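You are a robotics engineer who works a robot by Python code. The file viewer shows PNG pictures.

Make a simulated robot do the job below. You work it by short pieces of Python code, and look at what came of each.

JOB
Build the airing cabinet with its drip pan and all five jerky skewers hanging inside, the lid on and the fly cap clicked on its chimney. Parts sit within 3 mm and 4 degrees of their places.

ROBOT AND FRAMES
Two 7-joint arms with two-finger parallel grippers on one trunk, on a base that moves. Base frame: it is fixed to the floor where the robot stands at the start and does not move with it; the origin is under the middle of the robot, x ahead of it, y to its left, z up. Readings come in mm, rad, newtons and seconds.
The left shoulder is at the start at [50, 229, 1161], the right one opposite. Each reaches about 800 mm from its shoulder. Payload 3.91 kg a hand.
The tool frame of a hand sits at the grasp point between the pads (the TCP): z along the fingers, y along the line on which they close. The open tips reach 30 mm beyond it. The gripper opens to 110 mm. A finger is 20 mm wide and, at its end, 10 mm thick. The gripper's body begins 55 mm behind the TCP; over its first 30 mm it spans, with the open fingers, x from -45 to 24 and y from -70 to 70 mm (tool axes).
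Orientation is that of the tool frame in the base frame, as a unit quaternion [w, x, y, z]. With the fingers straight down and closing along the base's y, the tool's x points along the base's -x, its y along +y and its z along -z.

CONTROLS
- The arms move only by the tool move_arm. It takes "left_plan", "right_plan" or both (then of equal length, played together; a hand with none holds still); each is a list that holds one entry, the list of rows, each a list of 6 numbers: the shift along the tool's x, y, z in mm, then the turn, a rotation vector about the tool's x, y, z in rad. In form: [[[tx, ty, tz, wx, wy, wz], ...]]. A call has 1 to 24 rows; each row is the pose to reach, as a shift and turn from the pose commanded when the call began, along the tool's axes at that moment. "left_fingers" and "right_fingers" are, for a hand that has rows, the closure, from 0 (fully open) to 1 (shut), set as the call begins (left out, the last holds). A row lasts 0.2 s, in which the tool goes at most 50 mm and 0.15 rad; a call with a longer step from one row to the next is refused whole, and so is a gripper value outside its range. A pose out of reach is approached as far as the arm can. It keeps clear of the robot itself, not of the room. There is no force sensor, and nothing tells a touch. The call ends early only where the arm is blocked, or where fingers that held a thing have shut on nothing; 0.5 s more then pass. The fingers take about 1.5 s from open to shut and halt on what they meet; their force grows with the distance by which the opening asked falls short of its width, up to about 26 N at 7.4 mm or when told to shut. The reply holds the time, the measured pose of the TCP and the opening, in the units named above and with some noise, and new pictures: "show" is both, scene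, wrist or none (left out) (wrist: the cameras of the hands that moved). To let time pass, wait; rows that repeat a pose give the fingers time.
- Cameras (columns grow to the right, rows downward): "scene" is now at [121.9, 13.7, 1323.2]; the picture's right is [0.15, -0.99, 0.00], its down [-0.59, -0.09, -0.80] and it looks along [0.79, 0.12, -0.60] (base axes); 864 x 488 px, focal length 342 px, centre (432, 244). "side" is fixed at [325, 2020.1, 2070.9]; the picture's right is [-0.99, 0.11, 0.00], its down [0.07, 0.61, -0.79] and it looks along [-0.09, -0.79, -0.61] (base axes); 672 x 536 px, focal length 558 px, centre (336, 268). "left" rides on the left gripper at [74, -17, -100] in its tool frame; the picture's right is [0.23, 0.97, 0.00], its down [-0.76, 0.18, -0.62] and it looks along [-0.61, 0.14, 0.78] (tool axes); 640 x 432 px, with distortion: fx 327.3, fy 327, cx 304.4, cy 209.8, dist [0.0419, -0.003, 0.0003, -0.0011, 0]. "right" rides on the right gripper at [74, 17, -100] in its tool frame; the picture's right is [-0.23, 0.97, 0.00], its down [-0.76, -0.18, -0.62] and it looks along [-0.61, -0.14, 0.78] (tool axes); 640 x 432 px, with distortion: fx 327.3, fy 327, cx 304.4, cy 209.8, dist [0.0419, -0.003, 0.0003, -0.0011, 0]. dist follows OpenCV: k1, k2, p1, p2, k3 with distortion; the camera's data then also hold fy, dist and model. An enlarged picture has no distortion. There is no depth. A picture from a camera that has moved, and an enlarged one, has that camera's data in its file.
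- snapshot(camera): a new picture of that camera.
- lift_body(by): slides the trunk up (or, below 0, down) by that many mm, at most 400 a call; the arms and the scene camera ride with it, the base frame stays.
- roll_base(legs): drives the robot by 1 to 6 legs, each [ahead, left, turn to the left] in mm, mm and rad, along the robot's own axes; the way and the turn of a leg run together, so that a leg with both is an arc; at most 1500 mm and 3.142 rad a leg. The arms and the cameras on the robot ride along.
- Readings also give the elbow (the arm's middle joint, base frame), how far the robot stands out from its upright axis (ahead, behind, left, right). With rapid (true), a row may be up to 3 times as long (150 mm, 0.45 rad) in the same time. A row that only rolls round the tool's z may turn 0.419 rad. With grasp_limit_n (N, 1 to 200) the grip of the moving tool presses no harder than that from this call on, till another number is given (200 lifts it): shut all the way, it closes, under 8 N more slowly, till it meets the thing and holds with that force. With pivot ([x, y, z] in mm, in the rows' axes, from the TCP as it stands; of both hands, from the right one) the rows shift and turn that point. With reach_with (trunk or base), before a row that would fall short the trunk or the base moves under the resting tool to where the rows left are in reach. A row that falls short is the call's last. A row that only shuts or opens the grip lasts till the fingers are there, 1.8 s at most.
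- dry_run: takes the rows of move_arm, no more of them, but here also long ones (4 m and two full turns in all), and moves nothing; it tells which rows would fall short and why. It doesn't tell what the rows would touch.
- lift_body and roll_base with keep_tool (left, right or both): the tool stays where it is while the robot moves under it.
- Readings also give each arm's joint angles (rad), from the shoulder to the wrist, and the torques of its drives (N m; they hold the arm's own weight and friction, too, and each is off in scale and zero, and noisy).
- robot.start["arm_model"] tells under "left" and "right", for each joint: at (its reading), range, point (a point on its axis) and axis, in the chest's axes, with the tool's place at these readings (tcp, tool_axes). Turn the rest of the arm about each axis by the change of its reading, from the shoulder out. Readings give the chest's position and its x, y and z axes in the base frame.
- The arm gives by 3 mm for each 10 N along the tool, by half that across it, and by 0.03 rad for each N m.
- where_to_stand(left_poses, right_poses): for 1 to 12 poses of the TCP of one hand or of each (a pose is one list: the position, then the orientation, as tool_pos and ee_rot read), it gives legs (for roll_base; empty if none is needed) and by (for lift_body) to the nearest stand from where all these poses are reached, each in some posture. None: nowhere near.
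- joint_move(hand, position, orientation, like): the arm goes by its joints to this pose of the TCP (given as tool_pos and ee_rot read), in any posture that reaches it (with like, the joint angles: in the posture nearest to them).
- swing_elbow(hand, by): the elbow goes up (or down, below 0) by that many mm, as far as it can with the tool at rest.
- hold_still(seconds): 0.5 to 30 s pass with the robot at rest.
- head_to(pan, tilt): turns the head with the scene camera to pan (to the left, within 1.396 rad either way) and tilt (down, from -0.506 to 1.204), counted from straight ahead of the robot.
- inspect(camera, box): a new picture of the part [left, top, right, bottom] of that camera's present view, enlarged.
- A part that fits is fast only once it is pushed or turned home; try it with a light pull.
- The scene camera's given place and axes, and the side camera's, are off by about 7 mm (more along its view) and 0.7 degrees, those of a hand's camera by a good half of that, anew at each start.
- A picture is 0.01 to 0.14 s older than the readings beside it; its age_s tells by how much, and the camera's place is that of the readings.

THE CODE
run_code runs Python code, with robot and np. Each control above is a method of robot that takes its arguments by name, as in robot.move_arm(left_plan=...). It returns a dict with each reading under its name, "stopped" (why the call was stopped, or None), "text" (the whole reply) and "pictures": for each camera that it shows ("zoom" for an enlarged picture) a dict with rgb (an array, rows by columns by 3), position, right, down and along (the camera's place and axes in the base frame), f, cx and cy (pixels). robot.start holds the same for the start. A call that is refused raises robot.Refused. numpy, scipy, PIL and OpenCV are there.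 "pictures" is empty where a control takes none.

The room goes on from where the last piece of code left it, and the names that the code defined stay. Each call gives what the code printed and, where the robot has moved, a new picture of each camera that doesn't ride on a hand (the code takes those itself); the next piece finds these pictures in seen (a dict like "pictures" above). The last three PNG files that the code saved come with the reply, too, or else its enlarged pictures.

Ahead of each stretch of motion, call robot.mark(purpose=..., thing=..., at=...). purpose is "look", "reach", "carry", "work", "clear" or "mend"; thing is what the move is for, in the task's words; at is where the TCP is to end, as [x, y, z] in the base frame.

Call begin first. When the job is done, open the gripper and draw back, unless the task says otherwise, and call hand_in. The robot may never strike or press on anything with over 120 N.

Request:
begin()

```text
The code runs in /workdir/runs/start0.
t: 0.0
left_tool_pos: [287.6, 206.5, 1246.9]
left_ee_rot: [0.0, -0.001, 1.0, -0.001]
left_finger_gap: 110.0
left_joint angles: [-0.113, 2.396, 0.827, 1.995, -0.571, 1.653, -2.257]
left_joint torques: [5.23, 3.69, 3.01, -4.69, -0.07, -0.04, -0.01]
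left_elbow: [89.5, 426.5, 1393.7]
right_tool_pos: [405.0, -97.4, 1177.0]
right_ee_rot: [-0.001, 0.0, 1.0, 0.0]
right_finger_gap: 110.1
right_joint angles: [1.808, 0.475, -1.194, 1.703, -1.271, 2.011, -1.803]
right_joint torques: [12.96, -0.07, 4.34, -1.58, 0.07, 0.03, 0.06]
right_elbow: [321.6, -354.5, 1234.5]
trunk travel left (down, up): [-381.0, 122.0]
robot x, y, heading: [-1.3, 2.7, 0.001]
stands out: [450.0, 295.0, 501.0, 422.0]
chest position: [1.1, 0.2, 1161.2]
chest axes: [[1.0, 0.0, 0.0], [0.0, 1.0, 0.0], [0.0, 0.0, 1.0]]
head pan, tilt: [0.147, 0.642]
at 0 s; pictures: scene, side
```

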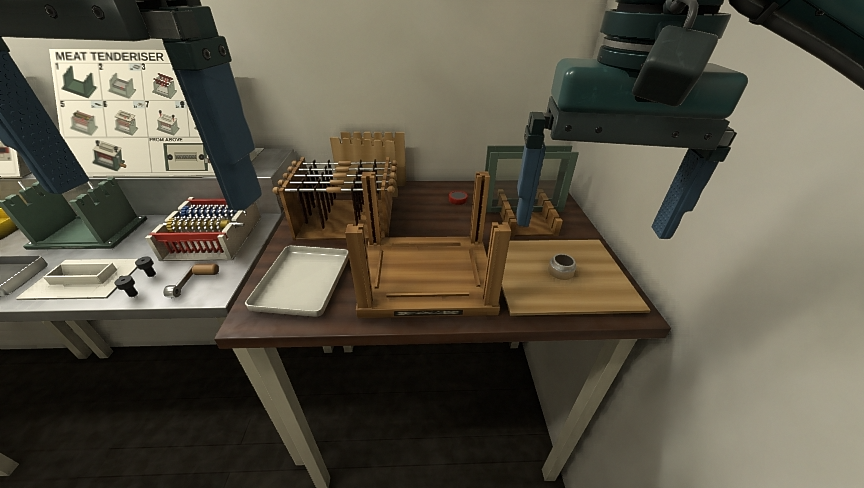

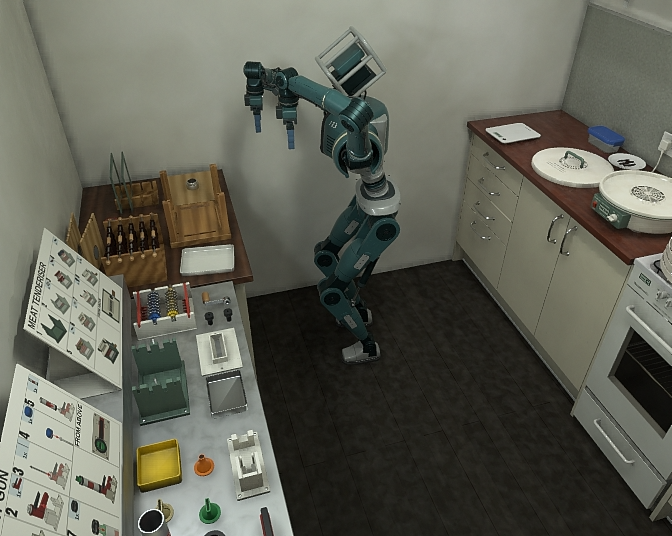

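```python
print(robot.start.keys())
print(robot.start['arm_model'])
for k,v in robot.start['pictures'].items():
    print(k,{a:b for a,b in v.items() if a!='rgb'})
r1=robot.inspect(camera='scene',box=[220,110,460,330])
r2=robot.inspect(camera='scene',box=[430,120,680,330])
r3=robot.inspect(camera='side',box=[60,140,260,300])
print({a:b for a,b in r1['pictures']['zoom'].items() if a!='rgb'}, r1['pictures']['zoom']['rgb'].shape)
print(r1['text'])
```

```text
dict_keys(['stopped', 'text', 't', 'left_tool_pos', 'left_ee_rot', 'left_finger_gap', 'left_joint angles', 'left_joint torques', 'left_elbow', 'right_tool_pos', 'right_ee_rot', 'right_finger_gap', 'right_joint angles', 'right_joint torques', 'right_elbow', 'trunk travel left (down, up)', 'robot x, y, heading', 'stands out', 'chest position', 'chest axes', 'head pan, tilt', 'pictures', 'arm_model'])
{'left': {'at': [-0.11275, 2.39599, 0.82729, 1.99491, -0.5709, 1.653, -2.25601], 'range': [[-1.15192, 2.96706], [-0.40143, 2.56563], [-2.56563, 2.56563], [0.03491, 2.51327], [-2.86234, 2.86234], [-2.00713, 2.00713], [-3.00197, 3.00197]], 'point': [[50.0, 164.6, 0.0], [50.0, 229.0, 0.0], [57.7, 292.1, 67.9], [90.2, 428.5, 234.7], [158.2, 362.3, 259.4], [286.8, 204.8, 276.2], [286.7, 204.7, 221.2]], 'axis': [[0.0, -1.0, 0.0], [0.9937, 0.0, -0.1125], [-0.0827, -0.6784, -0.73], [0.6798, 0.4973, -0.5391], [-0.6302, 0.7721, -0.0825], [0.7747, 0.6323, -0.0005], [0.0002, 0.0006, 1.0]], 'slides': [False, False, False, False, False, False, False], 'tcp': [286.7, 204.7, 86.2], 'tool_axes': [[-1.0, 0.0007, 0.0002], [0.0007, 1.0, -0.0006], [-0.0002, -0.0006, -1.0]]}, 'right': {'at': [1.80781, 0.47403, -1.19433, 1.70396, -1.27008, 2.00992, -1.80258], 'range': [[-1.15192, 2.96706], [-0.40143, 2.56563], [-2.56563, 2.56563], [0.03491, 2.51327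], [-2.86234, 2.86234], [-2.00713, 2.00713], [-3.00197, 3.00197]], 'point': [[50.0, -164.6, 0.0], [50.0, -229.0, 0.0], [130.4, -271.4, 19.4], [324.6, -353.9, 73.9], [362.7, -276.3, 120.1], [405.2, -96.6, 206.8], [405.2, -96.6, 151.8]], 'axis': [[0.0, -1.0, 0.0], [0.2347, 0.0, -0.9721], [0.8649, -0.4564, 0.2089], [-0.3814, -0.3271, 0.8646], [0.2086, 0.8807, 0.4253], [-0.9731, 0.2303, 0.0005], [-0.0004, 0.0002, -1.0]], 'slides': [False, False, False, False, False, False, False], 'tcp': [405.2, -96.5, 16.8], 'tool_axes': [[-1.0, 0.0007, 0.0004], [0.0007, 1.0, 0.0002], [-0.0004, 0.0002, -1.0]]}}
scene {'position': array([ 121.9,   13.7, 1323.2]), 'right': array([ 0.1462, -0.9893,  0.    ]), 'down': array([-0.5932, -0.0877, -0.8003]), 'along': array([ 0.7917,  0.117 , -0.5996]), 'f': 341.8, 'cx': 432.0, 'cy': 244.0, 'age_s': 0.049}
right {'position': array([ 331.5,  -79.9, 1278.1]), 'right': array([ 2.289e-01,  9.735e-01, -7.000e-04]), 'down': array([ 0.7631, -0.179 ,  0.6209]), 'along': array([ 0.6044, -0.1425, -0.7838]), 'f': 327.3, 'cx': 304.4, 'cy': 209.8, 'fy': 327.0, 'dist': array([ 0.0419, -0.003 ,  0.0003, -0.0011,  0.    ]), 'model': 'radial', 'age_s': 0.045}
left {'position': array([ 212.6,  186.6, 1347.7]), 'right': array([-0.2264,  0.974 , -0.0016]), 'down': array([0.7623, 0.1783, 0.6222]), 'along': array([ 0.6063,  0.1397, -0.7829]), 'f': 327.3, 'cx': 304.4, 'cy': 209.8, 'fy': 327.0, 'dist': array([ 0.0419, -0.003 ,  0.0003, -0.0011,  0.    ]), 'model': 'radial', 'age_s': 0.032}
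side {'position': array([ 325. , 2020.1, 2070.9]), 'right': array([-0.9937,  0.1121,  0.    ]), 'down': array([ 0.0685,  0.6072, -0.7916]), 'along': array([-0.0887, -0.7866, -0.6111]), 'f': 557.5, 'cx': 336.0, 'cy': 268.0, 'age_s': 0.102}
{'position': array([ 121.9,   13.7, 1323.2]), 'right': array([ 0.1462, -0.9893,  0.    ]), 'down': array([-0.5932, -0.0877, -0.8003]), 'along': array([ 0.7917,  0.117 , -0.5996]), 'f': 758.3, 'cx': 636.1, 'cy': 297.2, 'age_s': 0.049} (488, 864, 3)
2.22 times; it has an f, cx and cy of its own
at 0 s; pictures: 002_zoom.png, 003_zoom.png, 004_zoom.png
```

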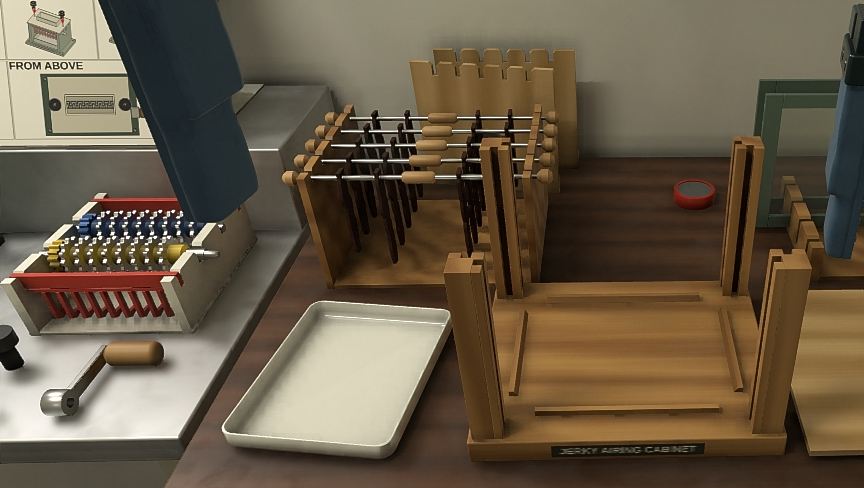

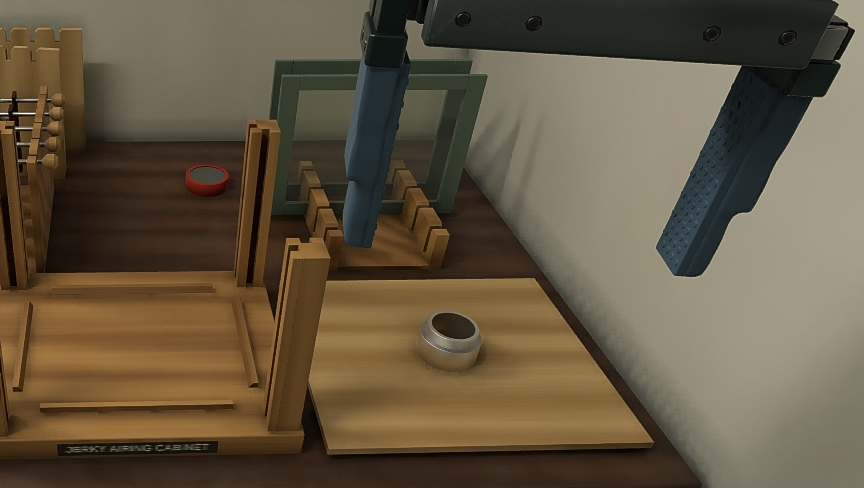

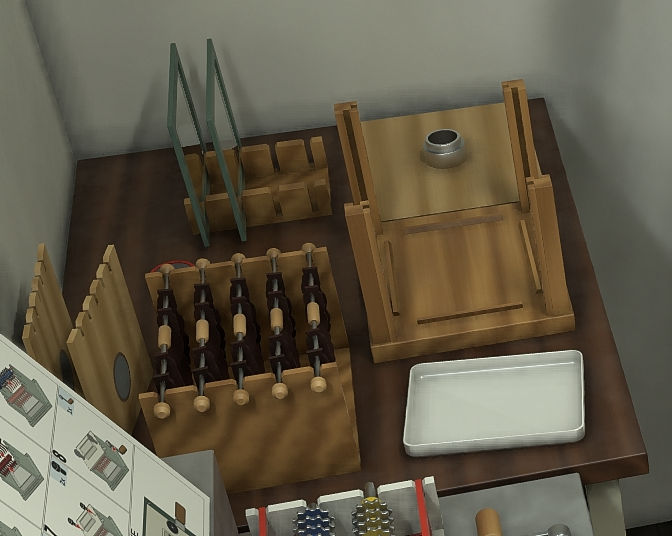

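```python
from PIL import Image
import cv2
def save(p,name):
    Image.fromarray(p['rgb'] if isinstance(p,dict) else p).save(name)
Z={}
def zoom(cam,box,name=None):
    r=robot.inspect(camera=cam,box=box); p=r['pictures']['zoom']
    if name: Z[name]=p; save(p,name+'.png')
    return p
zoom('scene',[335,160,525,325],'a')
zoom('scene',[265,120,425,250],'b')
zoom('scene',[440,130,600,250],'c')
```

```text
at 0 s; pictures: a.png, b.png, c.png
```

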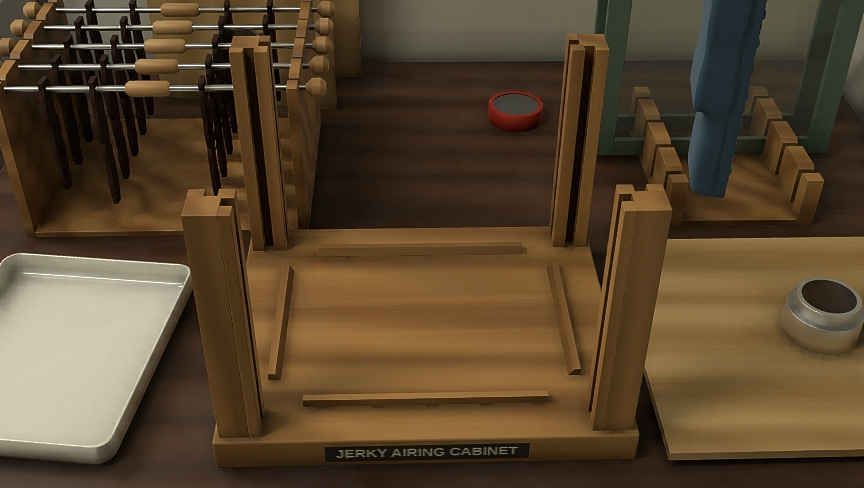

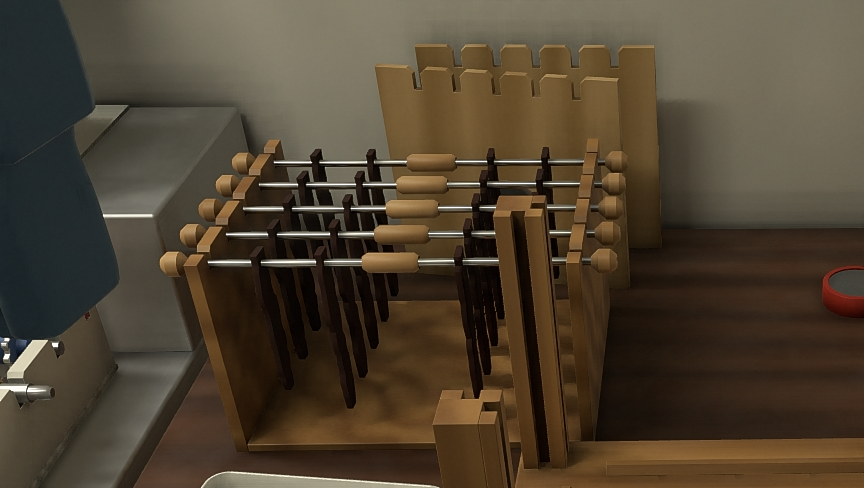

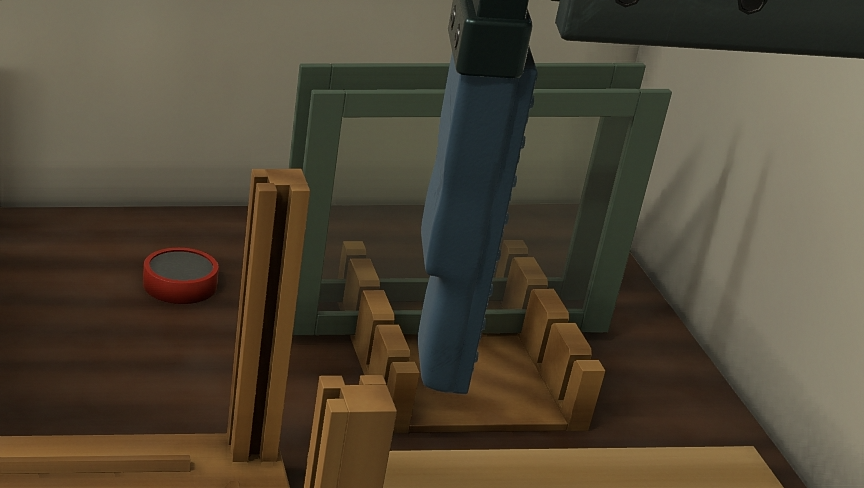

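```python
save(robot.start['pictures']['left'],'l0.png');save(robot.start['pictures']['right'],'r0.png')
zoom('side',[55,195,175,295],'d')
```

```text
at 0 s; pictures: l0.png, r0.png, d.png
```

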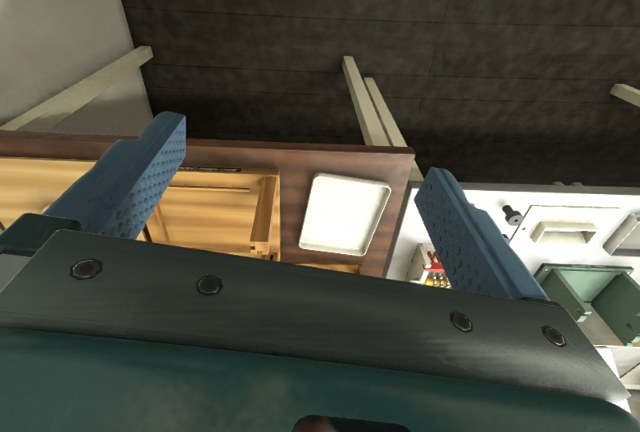

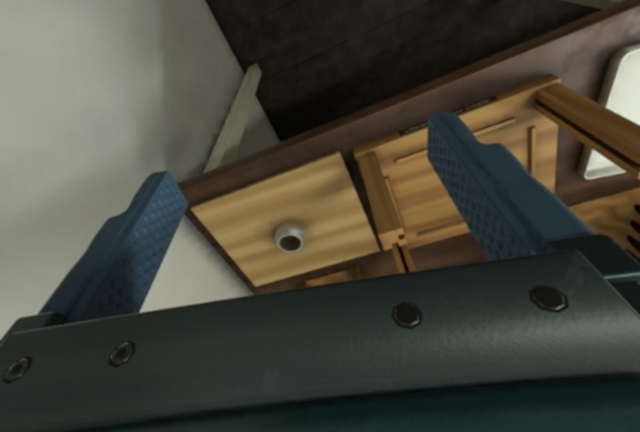

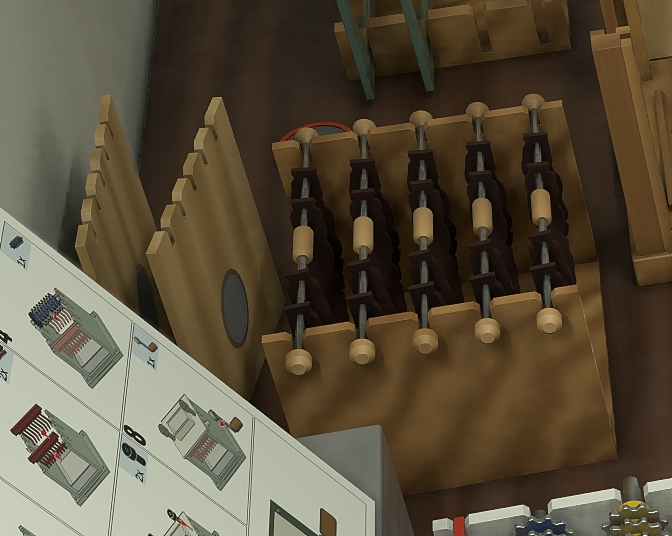

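```python
from scipy.spatial.transform import Rotation as Rot
from scipy.optimize import least_squares
np.set_printoptions(precision=2,suppress=True,linewidth=150)
def camR(p):
    M=np.array([p['right'],p['down'],p['along']],float).T
    U,_,Vt=np.linalg.svd(M); return U@Vt
def ray(p,u,v):
    if 'dist' in p and p.get('dist') is not None:
        K=np.array([[p['f'],0,p['cx']],[0,p.get('fy',p['f']),p['cy']],[0,0,1]])
        x,y=cv2.undistortPoints(np.array([[[u,v]]],float),K,np.array(p['dist'],float))[0,0]
    else:
        x=(u-p['cx'])/p['f'];y=(v-p['cy'])/p.get('fy',p['f'])
    d=camR(p)@np.array([x,y,1.]);return np.array(p['position'],float),d/np.linalg.norm(d)
def proj(p,X):
    X=np.atleast_2d(np.array(X,float)); c=(X-p['position'])@camR(p)
    x=c[:,0]/c[:,2];y=c[:,1]/c[:,2]
    if p.get('dist') is not None:
        k1,k2,p1,p2,k3=p['dist'];r2=x*x+y*y;f=1+k1*r2+k2*r2**2+k3*r2**3
        x,y=x*f+2*p1*x*y+p2*(r2+2*x*x),y*f+p1*(r2+2*y*y)+2*p2*x*y
    return np.c_[p['f']*x+p['cx'],p.get('fy',p['f'])*y+p['cy']]
def onz(p,u,v,z):
    o,d=ray(p,u,v);return o+d*(z-o[2])/d[2]
def tri(*obs):
    A=np.zeros((3,3));b=np.zeros(3);rs=[]
    for p,u,v in obs:
        o,d=ray(p,u,v);M=np.eye(3)-np.outer(d,d);A+=M;b+=M@o;rs.append((o,M))
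    X=np.linalg.solve(A,b);return X,[round(float(np.linalg.norm(M@(X-o))),1) for o,M in rs]
S3=r3['pictures']['zoom']
a=Z['a']
print('FL base top corner',tri((a,213,438),(S3,573,314)))
print('FL post top outer',tri((a,181,217),(S3,550,183)))
print('FR post top outer',tri((a,673,211),(S3,521,80)))
print('BR post top outer back',tri((a,604,34),(S3,335,103)))
print('chimney',tri((r2['pictures']['zoom'],453,325),(S3,443,138)))
S0=robot.start['pictures']['scene']
print('table FL',tri((S0,215,339),(S3,648,454)))
print('table FR',tri((S0,671,329),(S3,543,98)))
zoom('side',[150,155,250,255],'e')
zoom('left',[160,130,420,290],'f')
zoom('right',[330,50,640,290],'g')
```

```text
FL base top corner (array([524.64, 210.2 , 863.29]), [4.2, 4.2])
FL post top outer (array([ 528.91,  204.41, 1029.29]), [7.4, 7.4])
FR post top outer (array([ 575.85,  -47.32, 1027.  ]), [8.0, 8.0])
BR post top outer back (array([ 789.18,   -8.41, 1027.74]), [9.0, 9.0])
chimney (array([ 701.17, -177.78,  884.26]), [8.8, 8.8])
table FL (array([441.74, 441.76, 835.22]), [2.5, 2.5])
table FR (array([ 585.67, -355.76,  841.27]), [10.5, 10.5])
at 0 s; pictures: e.png, f.png, g.png
```

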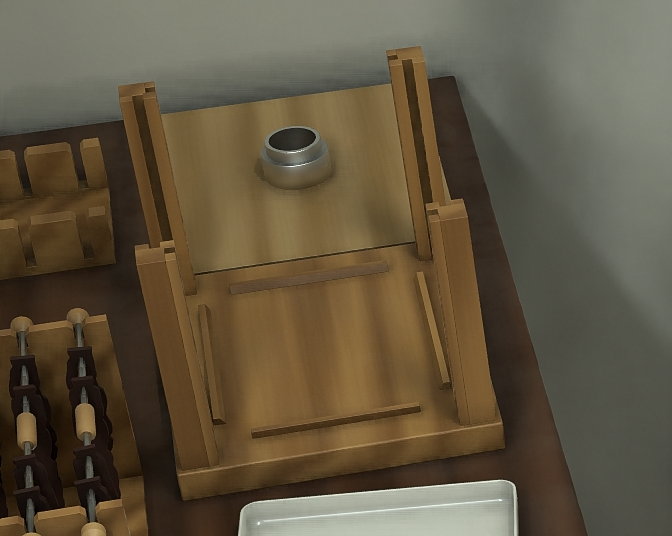

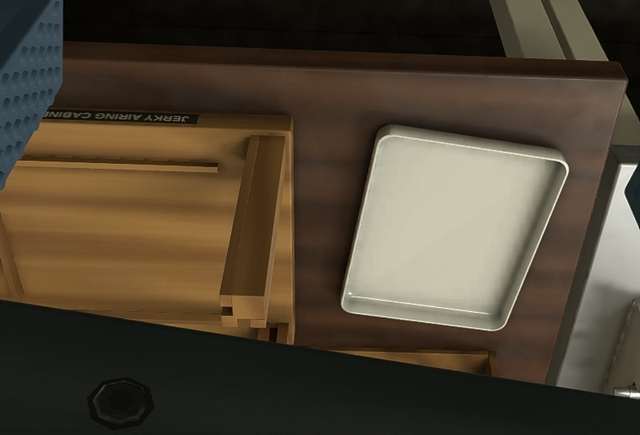

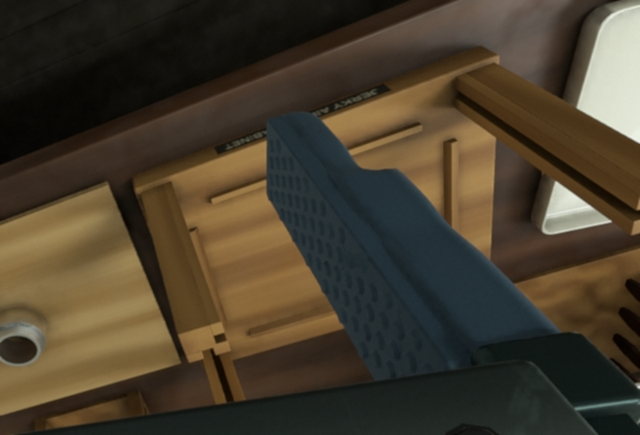

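```python
b=Z['b'];c=Z['c'];d=Z['d'];e=Z['e']
P={}
P['wall1 TL']=tri((b,376,66),(d,153,248))
P['wall1 TR']=tri((b,619,78),(d,218,97))
P['wall2 TL']=tri((b,416,45),(d,81,245))
P['wall2 TR']=tri((b,655,46),(d,107,95))
P['scr1 TL']=tri((c,312,91),(S3,210,119))
P['scr1 TR']=tri((c,671,90),(S3,210,40))
P['scr2 TL']=tri((c,300,65),(S3,171,123))
P['scr2 TR']=tri((c,644,64),(S3,173,44))
P['sk1']=tri((b,390,262),(d,541,206))
P['sk2']=tri((b,401,234),(d,482,215))
P['sk3']=tri((b,412,208),(d,423,225))
P['sk4']=tri((b,421,184),(d,363,235))
P['sk5']=tri((b,431,162),(d,303,244))
P['sk1L']=tri((b,173,264),(d,549,320))
P['sk1R']=tri((b,604,261),(d,532,103))
for k,v in P.items():print(k,v)
print('cap',onz(c,181,265,858))
print('table back',onz(c,100,207,838),onz(c,600,204,838))
zoom('side',[230,20,440,380],'h')
zoom('side',[60,200,130,290],'i')
zoom('scene',[320,125,420,205],'j')
```

```text
wall1 TL (array([ 992.31,  419.04, 1004.17]), [8.1, 8.1])
wall1 TR (array([ 994.54,  239.88, 1003.26]), [7.2, 7.2])
wall2 TL (array([1039.59,  407.16, 1003.04]), [6.9, 6.9])
wall2 TR (array([1068.53,  229.43, 1002.56]), [8.0, 8.0])
scr1 TL (array([ 936.35,  -13.69, 1011.64]), [9.9, 9.9])
scr1 TR (array([ 977.  , -229.01, 1009.53]), [10.7, 10.7])
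scr2 TL (array([ 978.88,   -6.16, 1012.05]), [10.7, 10.7])
scr2 TR (array([1020.61, -221.12, 1009.51]), [11.4, 11.4])
sk1 (array([778.03, 332.33, 962.81]), [6.7, 6.7])
sk2 (array([814.69, 339.39, 962.94]), [7.0, 7.0])
sk3 (array([851.43, 346.2 , 962.6 ]), [6.7, 6.7])
sk4 (array([888.08, 353.67, 962.47]), [6.9, 6.9])
sk5 (array([924.59, 359.91, 962.26]), [7.0, 7.0])
sk1L (array([755.36, 460.02, 962.44]), [5.8, 5.8])
sk1R (array([801.5 , 205.34, 962.79]), [8.4, 8.4])
cap [972.83  64.94 858.  ]
table back [1092.41  136.91  838.  ] [1154.2 -245.9  838. ]
at 0 s; pictures: h.png, i.png, j.png
```

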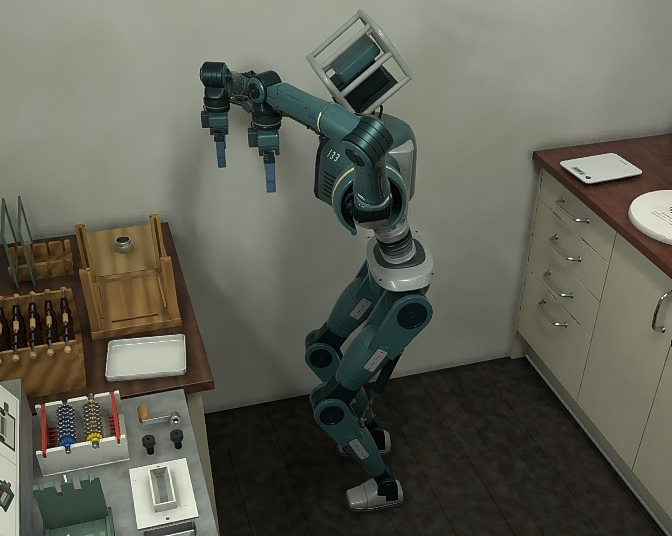

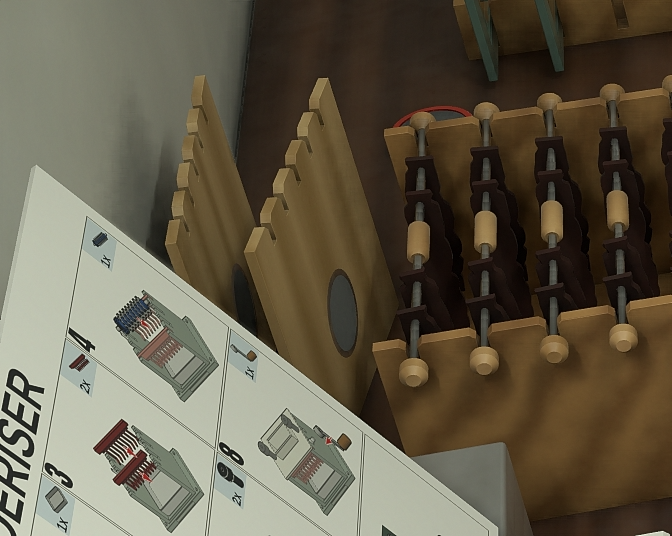

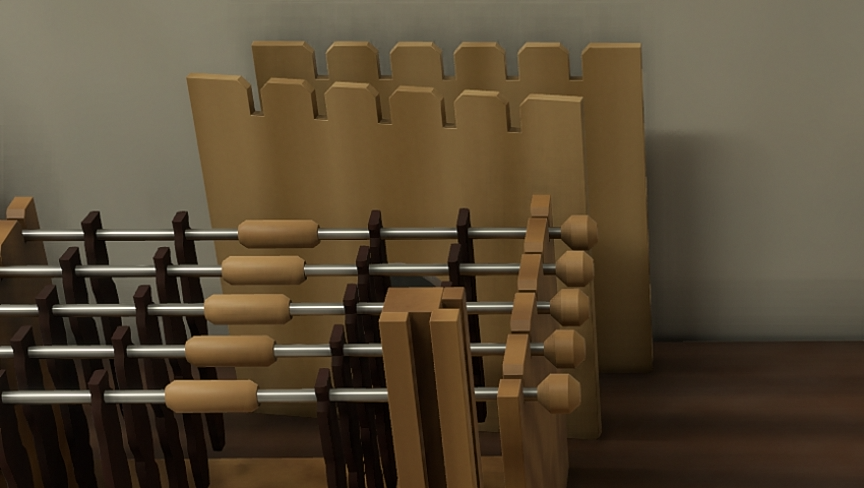

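```python
for i in range(3):
    r=robot.snapshot(camera='left');p=r['pictures']['left'];print(r.keys(),p['position'],p['along'].round(4).tolist())
for i in range(3):
    r=robot.snapshot(camera='scene');p=r['pictures']['scene'];print(p['position'],p['along'].round(4).tolist())
def qz(cam,box,name):
    Z[name]=robot.inspect(camera=cam,box=box)['pictures']['zoom'];Z[name]['cam']=cam;return Z[name]
def zc(cam,u,v,name,k=6):
    W,H={'scene':(864,488),'side':(672,536),'left':(640,432),'right':(640,432)}[cam]
    w,h=W/k,H/k
    l=min(max(u-w/2,0),W-w);t=min(max(v-h/2,0),H-h)
    return qz(cam,[l,t,l+w,t+h],name)
for n,(u,v) in dict(s0_pl=(390,205),s0_pr=(480,205),s0_bl=(390,280),s0_br=(470,280),s0_pan=(298,280),s0_lid=(575,278),s0_scr=(530,185),s0_sk=(335,170),s0_rf1=(535,185),s0_rf2=(690,200),s0_lf1=(230,180),s0_lf2=(70,165)).items(): zc('scene',u,v,n)
yaw=np.radians(10.5);O=np.array([660,98,0.])
def Rz(a):return Rot.from_euler('z',a).as_matrix()
def W(u,v,z):return O+Rz(yaw)@np.array([u,v,z],float)
def T(X):return (np.array(X)-O)@Rz(yaw)
DOWN=np.diag([-1.,1,-1])
def quat(R):
    q=Rot.from_matrix(R).as_quat();return [q[3],q[0],q[1],q[2]]
def Rq(q):return Rot.from_quat([q[1],q[2],q[3],q[0]]).as_matrix()
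for s in (1,-1):
    R=Rz(yaw+s*np.pi/2)@DOWN
    print(robot.where_to_stand(left_poses=[list(W(427,145,990))+quat(R)])['text'])
    print(robot.where_to_stand(right_poses=[list(W(295,-270,1005))+quat(R)])['text'])
h=Z['h']
def ony(p,u,v,y):
    o,d=ray(p,u,v);return o+d*(y-o[1])/d[1]
print('pelvis front',ony(h,367,260,0),'chest front',ony(h,316,170,60),'knee',ony(h,312,405,130),'thigh',ony(h,380,305,130),ony(h,345,350,130),'hip',ony(h,412,315,180),'toe',ony(h,346,497,130))
save(Z['s0_pl'],'x1.png');save(Z['s0_pr'],'x2.png');save(Z['s0_pan'],'x3.png')
```

```text
dict_keys(['stopped', 'text', 'taken', 'pictures']) [ 212.6  186.6 1347.7] [0.6063, 0.1397, -0.7829]
dict_keys(['stopped', 'text', 'taken', 'pictures']) [ 212.6  186.6 1347.7] [0.6063, 0.1397, -0.7829]
dict_keys(['stopped', 'text', 'taken', 'pictures']) [ 212.6  186.6 1347.7] [0.6063, 0.1397, -0.7829]
[ 121.9   13.7 1323.2] [0.7917, 0.117, -0.5996]
[ 121.9   13.7 1323.2] [0.7917, 0.117, -0.5996]
[ 121.9   13.7 1323.2] [0.7917, 0.117, -0.5996]
legs: [[300.0, 75.0, 0.0], [0.0, 0.0, -1.047]]
by: 0.0
legs: [[375.0, -75.0, 0.0], [0.0, 0.0, 0.524]]
by: 0.0
legs: [[300.0, 75.0, 0.0], [0.0, 0.0, -1.047]]
by: 0.0
legs: [[375.0, -75.0, 0.0], [0.0, 0.0, 0.524]]
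by: 0.0
pelvis front [ 13.39   0.   883.57] chest front [ 158.55   60.   1188.3 ] knee [188.32 130.   474.38] thigh [ -5.82 130.   815.47] [ 90.33 130.   669.78] hip [-86.16 180.   809.76] toe [ 83.68 130.    68.87]
at 0 s; pictures: scene, side, x1.png, x2.png, x3.png
```

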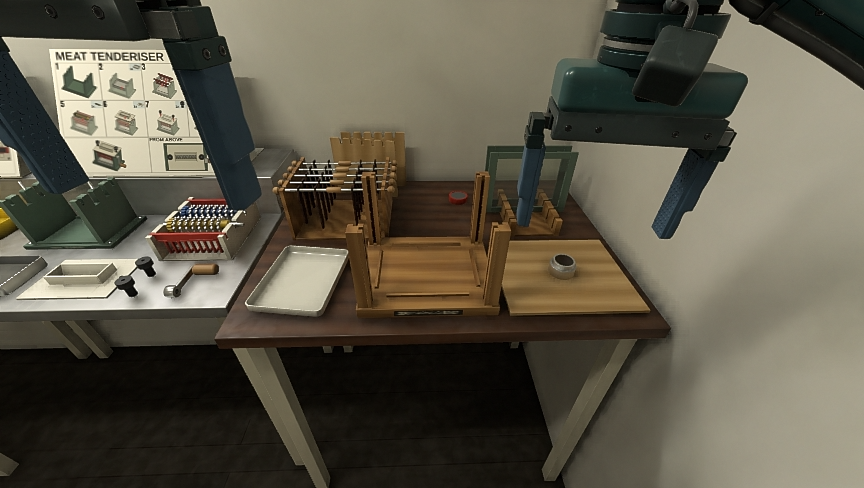

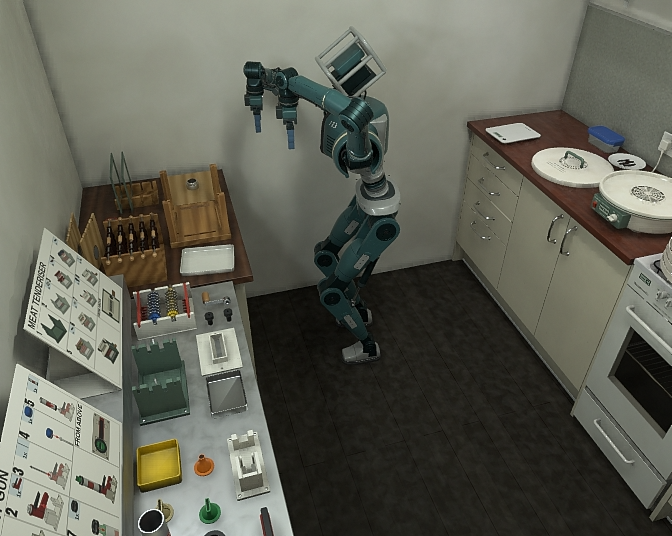

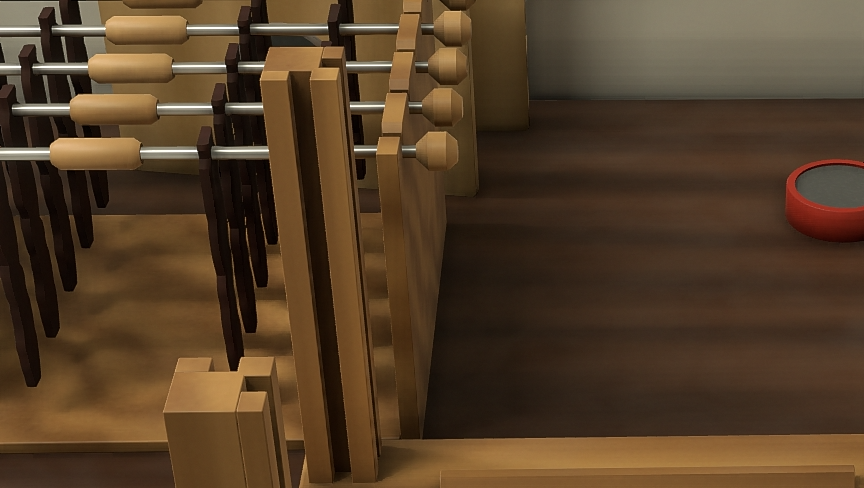

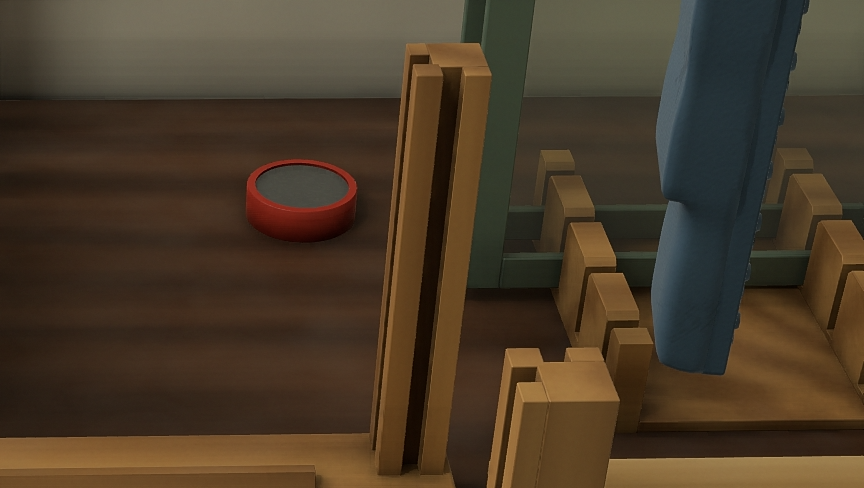

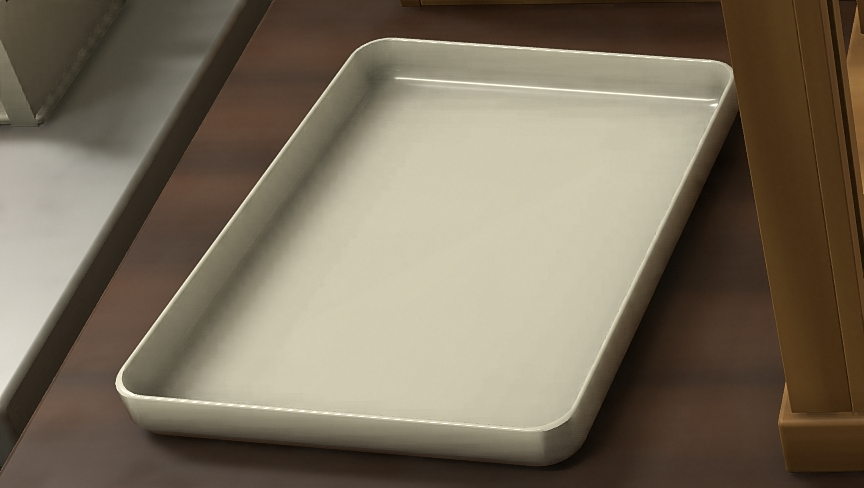

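```python
print('right wall',T(onz(S0,525,352,0)),T(onz(S0,563,487,0)))
for n,(cam,u,v,k) in dict(l0_a=('left',255,215,4),l0_b=('left',345,215,4),r0_a=('right',385,215,3),r0_b=('right',560,130,3),r0_c=('right',280,220,2.8),
   sd_a=('side',195,195,6),sd_b=('side',205,245,6),sd_c=('side',125,195,6),sd_d=('side',115,250,6),sd_f0=('side',275,115,6)).items(): zc(cam,u,v,n,k)
robot.mark(purpose='reach',thing='drip pan',at=[466,331,1337])
r=robot.lift_body(by=90);print(r['text'])
r=robot.roll_base(legs=[[178,125,0]]);print(r['text'])
last=r
for cam in ('left','right'):
    p=robot.snapshot(camera=cam)['pictures'][cam];save(p,cam+'.png');print(cam,p['position'],p['along'].round(4).tolist())
print(r['pictures']['scene']['position'])
```

```text
right wall [ 387.6  -441.52    0.  ] [-137.1 -434.     0. ]
t: 1.7
left_tool_pos: [287.0, 206.1, 1336.8]
left_ee_rot: [-0.001, -0.001, 1.0, -0.001]
left_finger_gap: 110.0
left_joint angles: [-0.113, 2.395, 0.827, 1.997, -0.572, 1.651, -2.255]
left_joint torques: [5.88, 4.23, 3.32, -5.05, 0.06, 0.06, -0.04]
left_elbow: [92.0, 428.7, 1482.6]
right_tool_pos: [405.1, -97.0, 1267.0]
right_ee_rot: [-0.002, 0.001, 1.0, 0.0]
right_finger_gap: 110.1
right_joint angles: [1.805, 0.475, -1.192, 1.705, -1.272, 2.011, -1.803]
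right_joint torques: [13.41, -1.07, 3.92, -1.81, 0.14, 0.08, -0.09]
right_elbow: [324.9, -353.0, 1324.1]
trunk travel left (down, up): [-471.0, 32.0]
robot x, y, heading: [-1.3, 2.7, 0.001]
stands out: [451.0, 295.0, 501.0, 422.0]
chest position: [0.9, -0.4, 1250.5]
chest axes: [[1.0, 0.0, -0.0002], [0.0, 1.0, -0.0001], [0.0002, 0.0001, 1.0]]
head pan, tilt: [0.147, 0.642]
t: 3.8
left_tool_pos: [465.3, 329.7, 1336.5]
left_ee_rot: [0.001, 0.002, 1.0, 0.0]
left_finger_gap: 110.0
left_joint angles: [-0.113, 2.395, 0.827, 1.995, -0.572, 1.653, -2.255]
left_joint torques: [5.24, 4.23, 3.04, -4.78, 0.01, -0.01, 0.03]
left_elbow: [269.0, 552.5, 1484.1]
right_tool_pos: [582.4, 28.1, 1267.3]
right_ee_rot: [-0.001, 0.002, 1.0, 0.0]
right_finger_gap: 110.1
right_joint angles: [1.806, 0.473, -1.192, 1.703, -1.271, 2.012, -1.803]
right_joint torques: [13.44, 0.0, 3.98, -1.93, 0.15, 0.08, 0.07]
right_elbow: [501.7, -229.3, 1325.6]
trunk travel left (down, up): [-471.0, 32.0]
robot x, y, heading: [174.3, 129.7, -0.005]
stands out: [451.0, 295.0, 501.0, 421.0]
chest position: [176.6, 125.0, 1251.8]
chest axes: [[1.0, -0.0035, -0.0004], [0.0035, 1.0, -0.0003], [0.0004, 0.0003, 1.0]]
head pan, tilt: [0.147, 0.642]
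left [ 389.6  313.6 1436.2] [0.606, 0.1377, -0.7835]
right [ 508.5   45.3 1367.3] [0.6065, -0.144, -0.7819]
[ 299.3  139.3 1413.1]
at 4 s; pictures: scene, side, left.png, right.png
```

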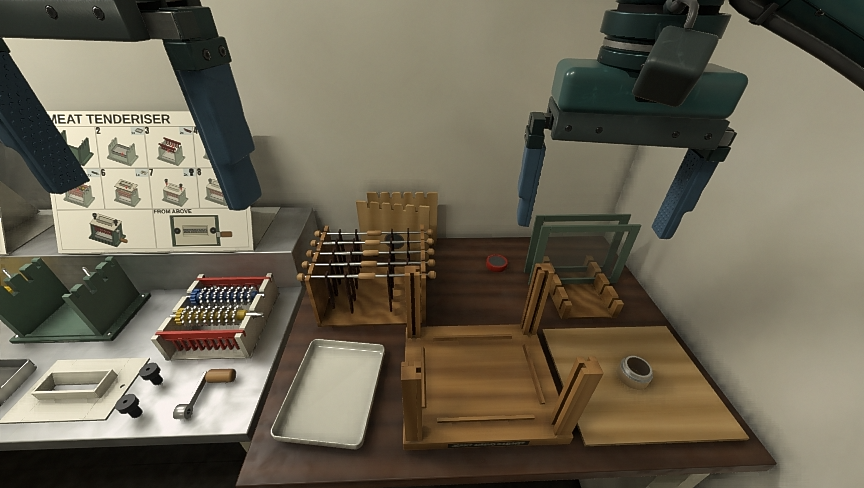

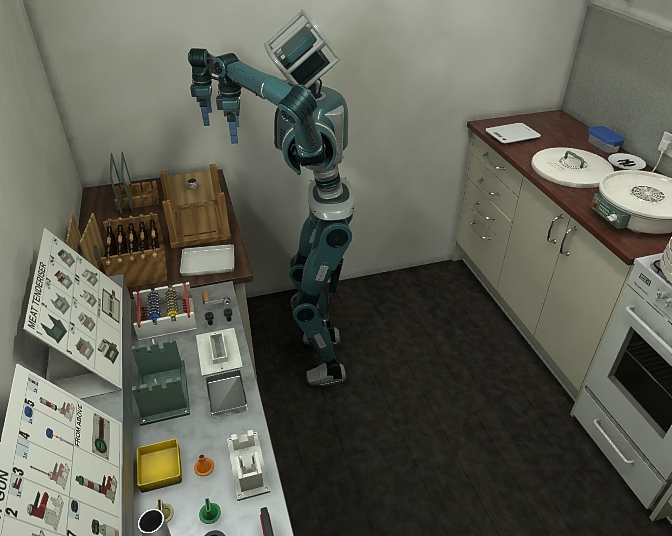

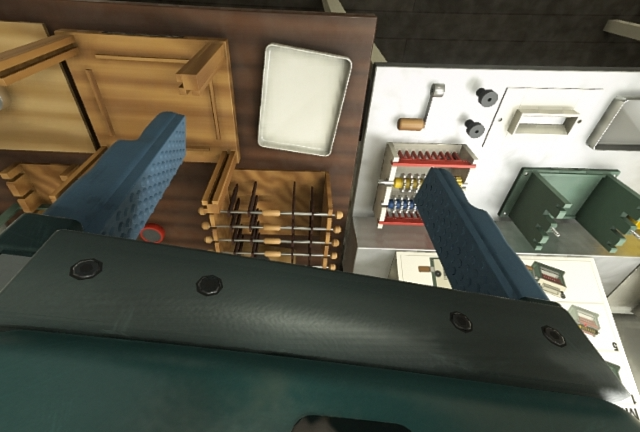

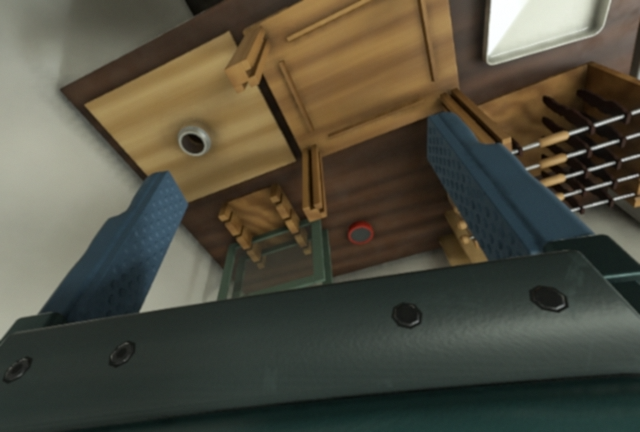

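```python
for n,(cam,u,v,k) in dict(s1_bl=('scene',430,300,6),s1_br=('scene',545,298,6),s1_fl=('scene',450,405,5),s1_fr=('scene',560,400,5),s1_pan=('scene',330,392,4),s1_lid=('scene',650,385,3.8),s1_scr=('scene',580,250,5.5),s1_wall=('scene',390,228,6),s1_sk=('scene',368,268,5.8),s1_cap=('scene',497,262,6),s1_chim=('scene',636,372,6),
   l1_a=('left',190,75,5),l1_b=('left',55,60,5),l1_c=('left',215,180,5),l1_pan=('left',305,100,3.3),l1_sk=('left',270,220,4),
   r1_a=('right',265,60,5),r1_b=('right',320,180,4.5),r1_c=('right',450,90,3.5),r1_lid=('right',190,125,2.2),sd_f1=('side',220,115,6)).items(): zc(cam,u,v,n,k)
def mosaic(ims,cols,name):
    ims=[(Z[i]['rgb'] if isinstance(i,str) else i) for i in ims]
    h=max(i.shape[0] for i in ims);w=max(i.shape[1] for i in ims);rows=-(-len(ims)//cols)
    M=np.zeros((rows*h,cols*w,3),np.uint8)
    for k,i in enumerate(ims):M[k//cols*h:k//cols*h+i.shape[0],k%cols*w:k%cols*w+i.shape[1]]=i
    save(M,name)
mosaic(['s1_bl','s1_br'],1,'x1.png');mosaic(['s1_fl','s1_fr'],1,'x2.png');mosaic(['l1_a','l1_c','r1_a','r1_b'],2,'x3.png')
print({k:v for k,v in Z['l1_a'].items() if k!='rgb'})
```

```text
{'position': array([ 389.6,  313.6, 1436.2]), 'right': array([-0.22,  0.97, -0.  ]), 'down': array([0.76, 0.18, 0.62]), 'along': array([ 0.61,  0.14, -0.78]), 'f': 1663.4, 'cx': 891.9, 'cy': 894.0, 'age_s': 0.029, 'cam': 'left'}
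at 4 s; pictures: x1.png, x2.png, x3.png
```

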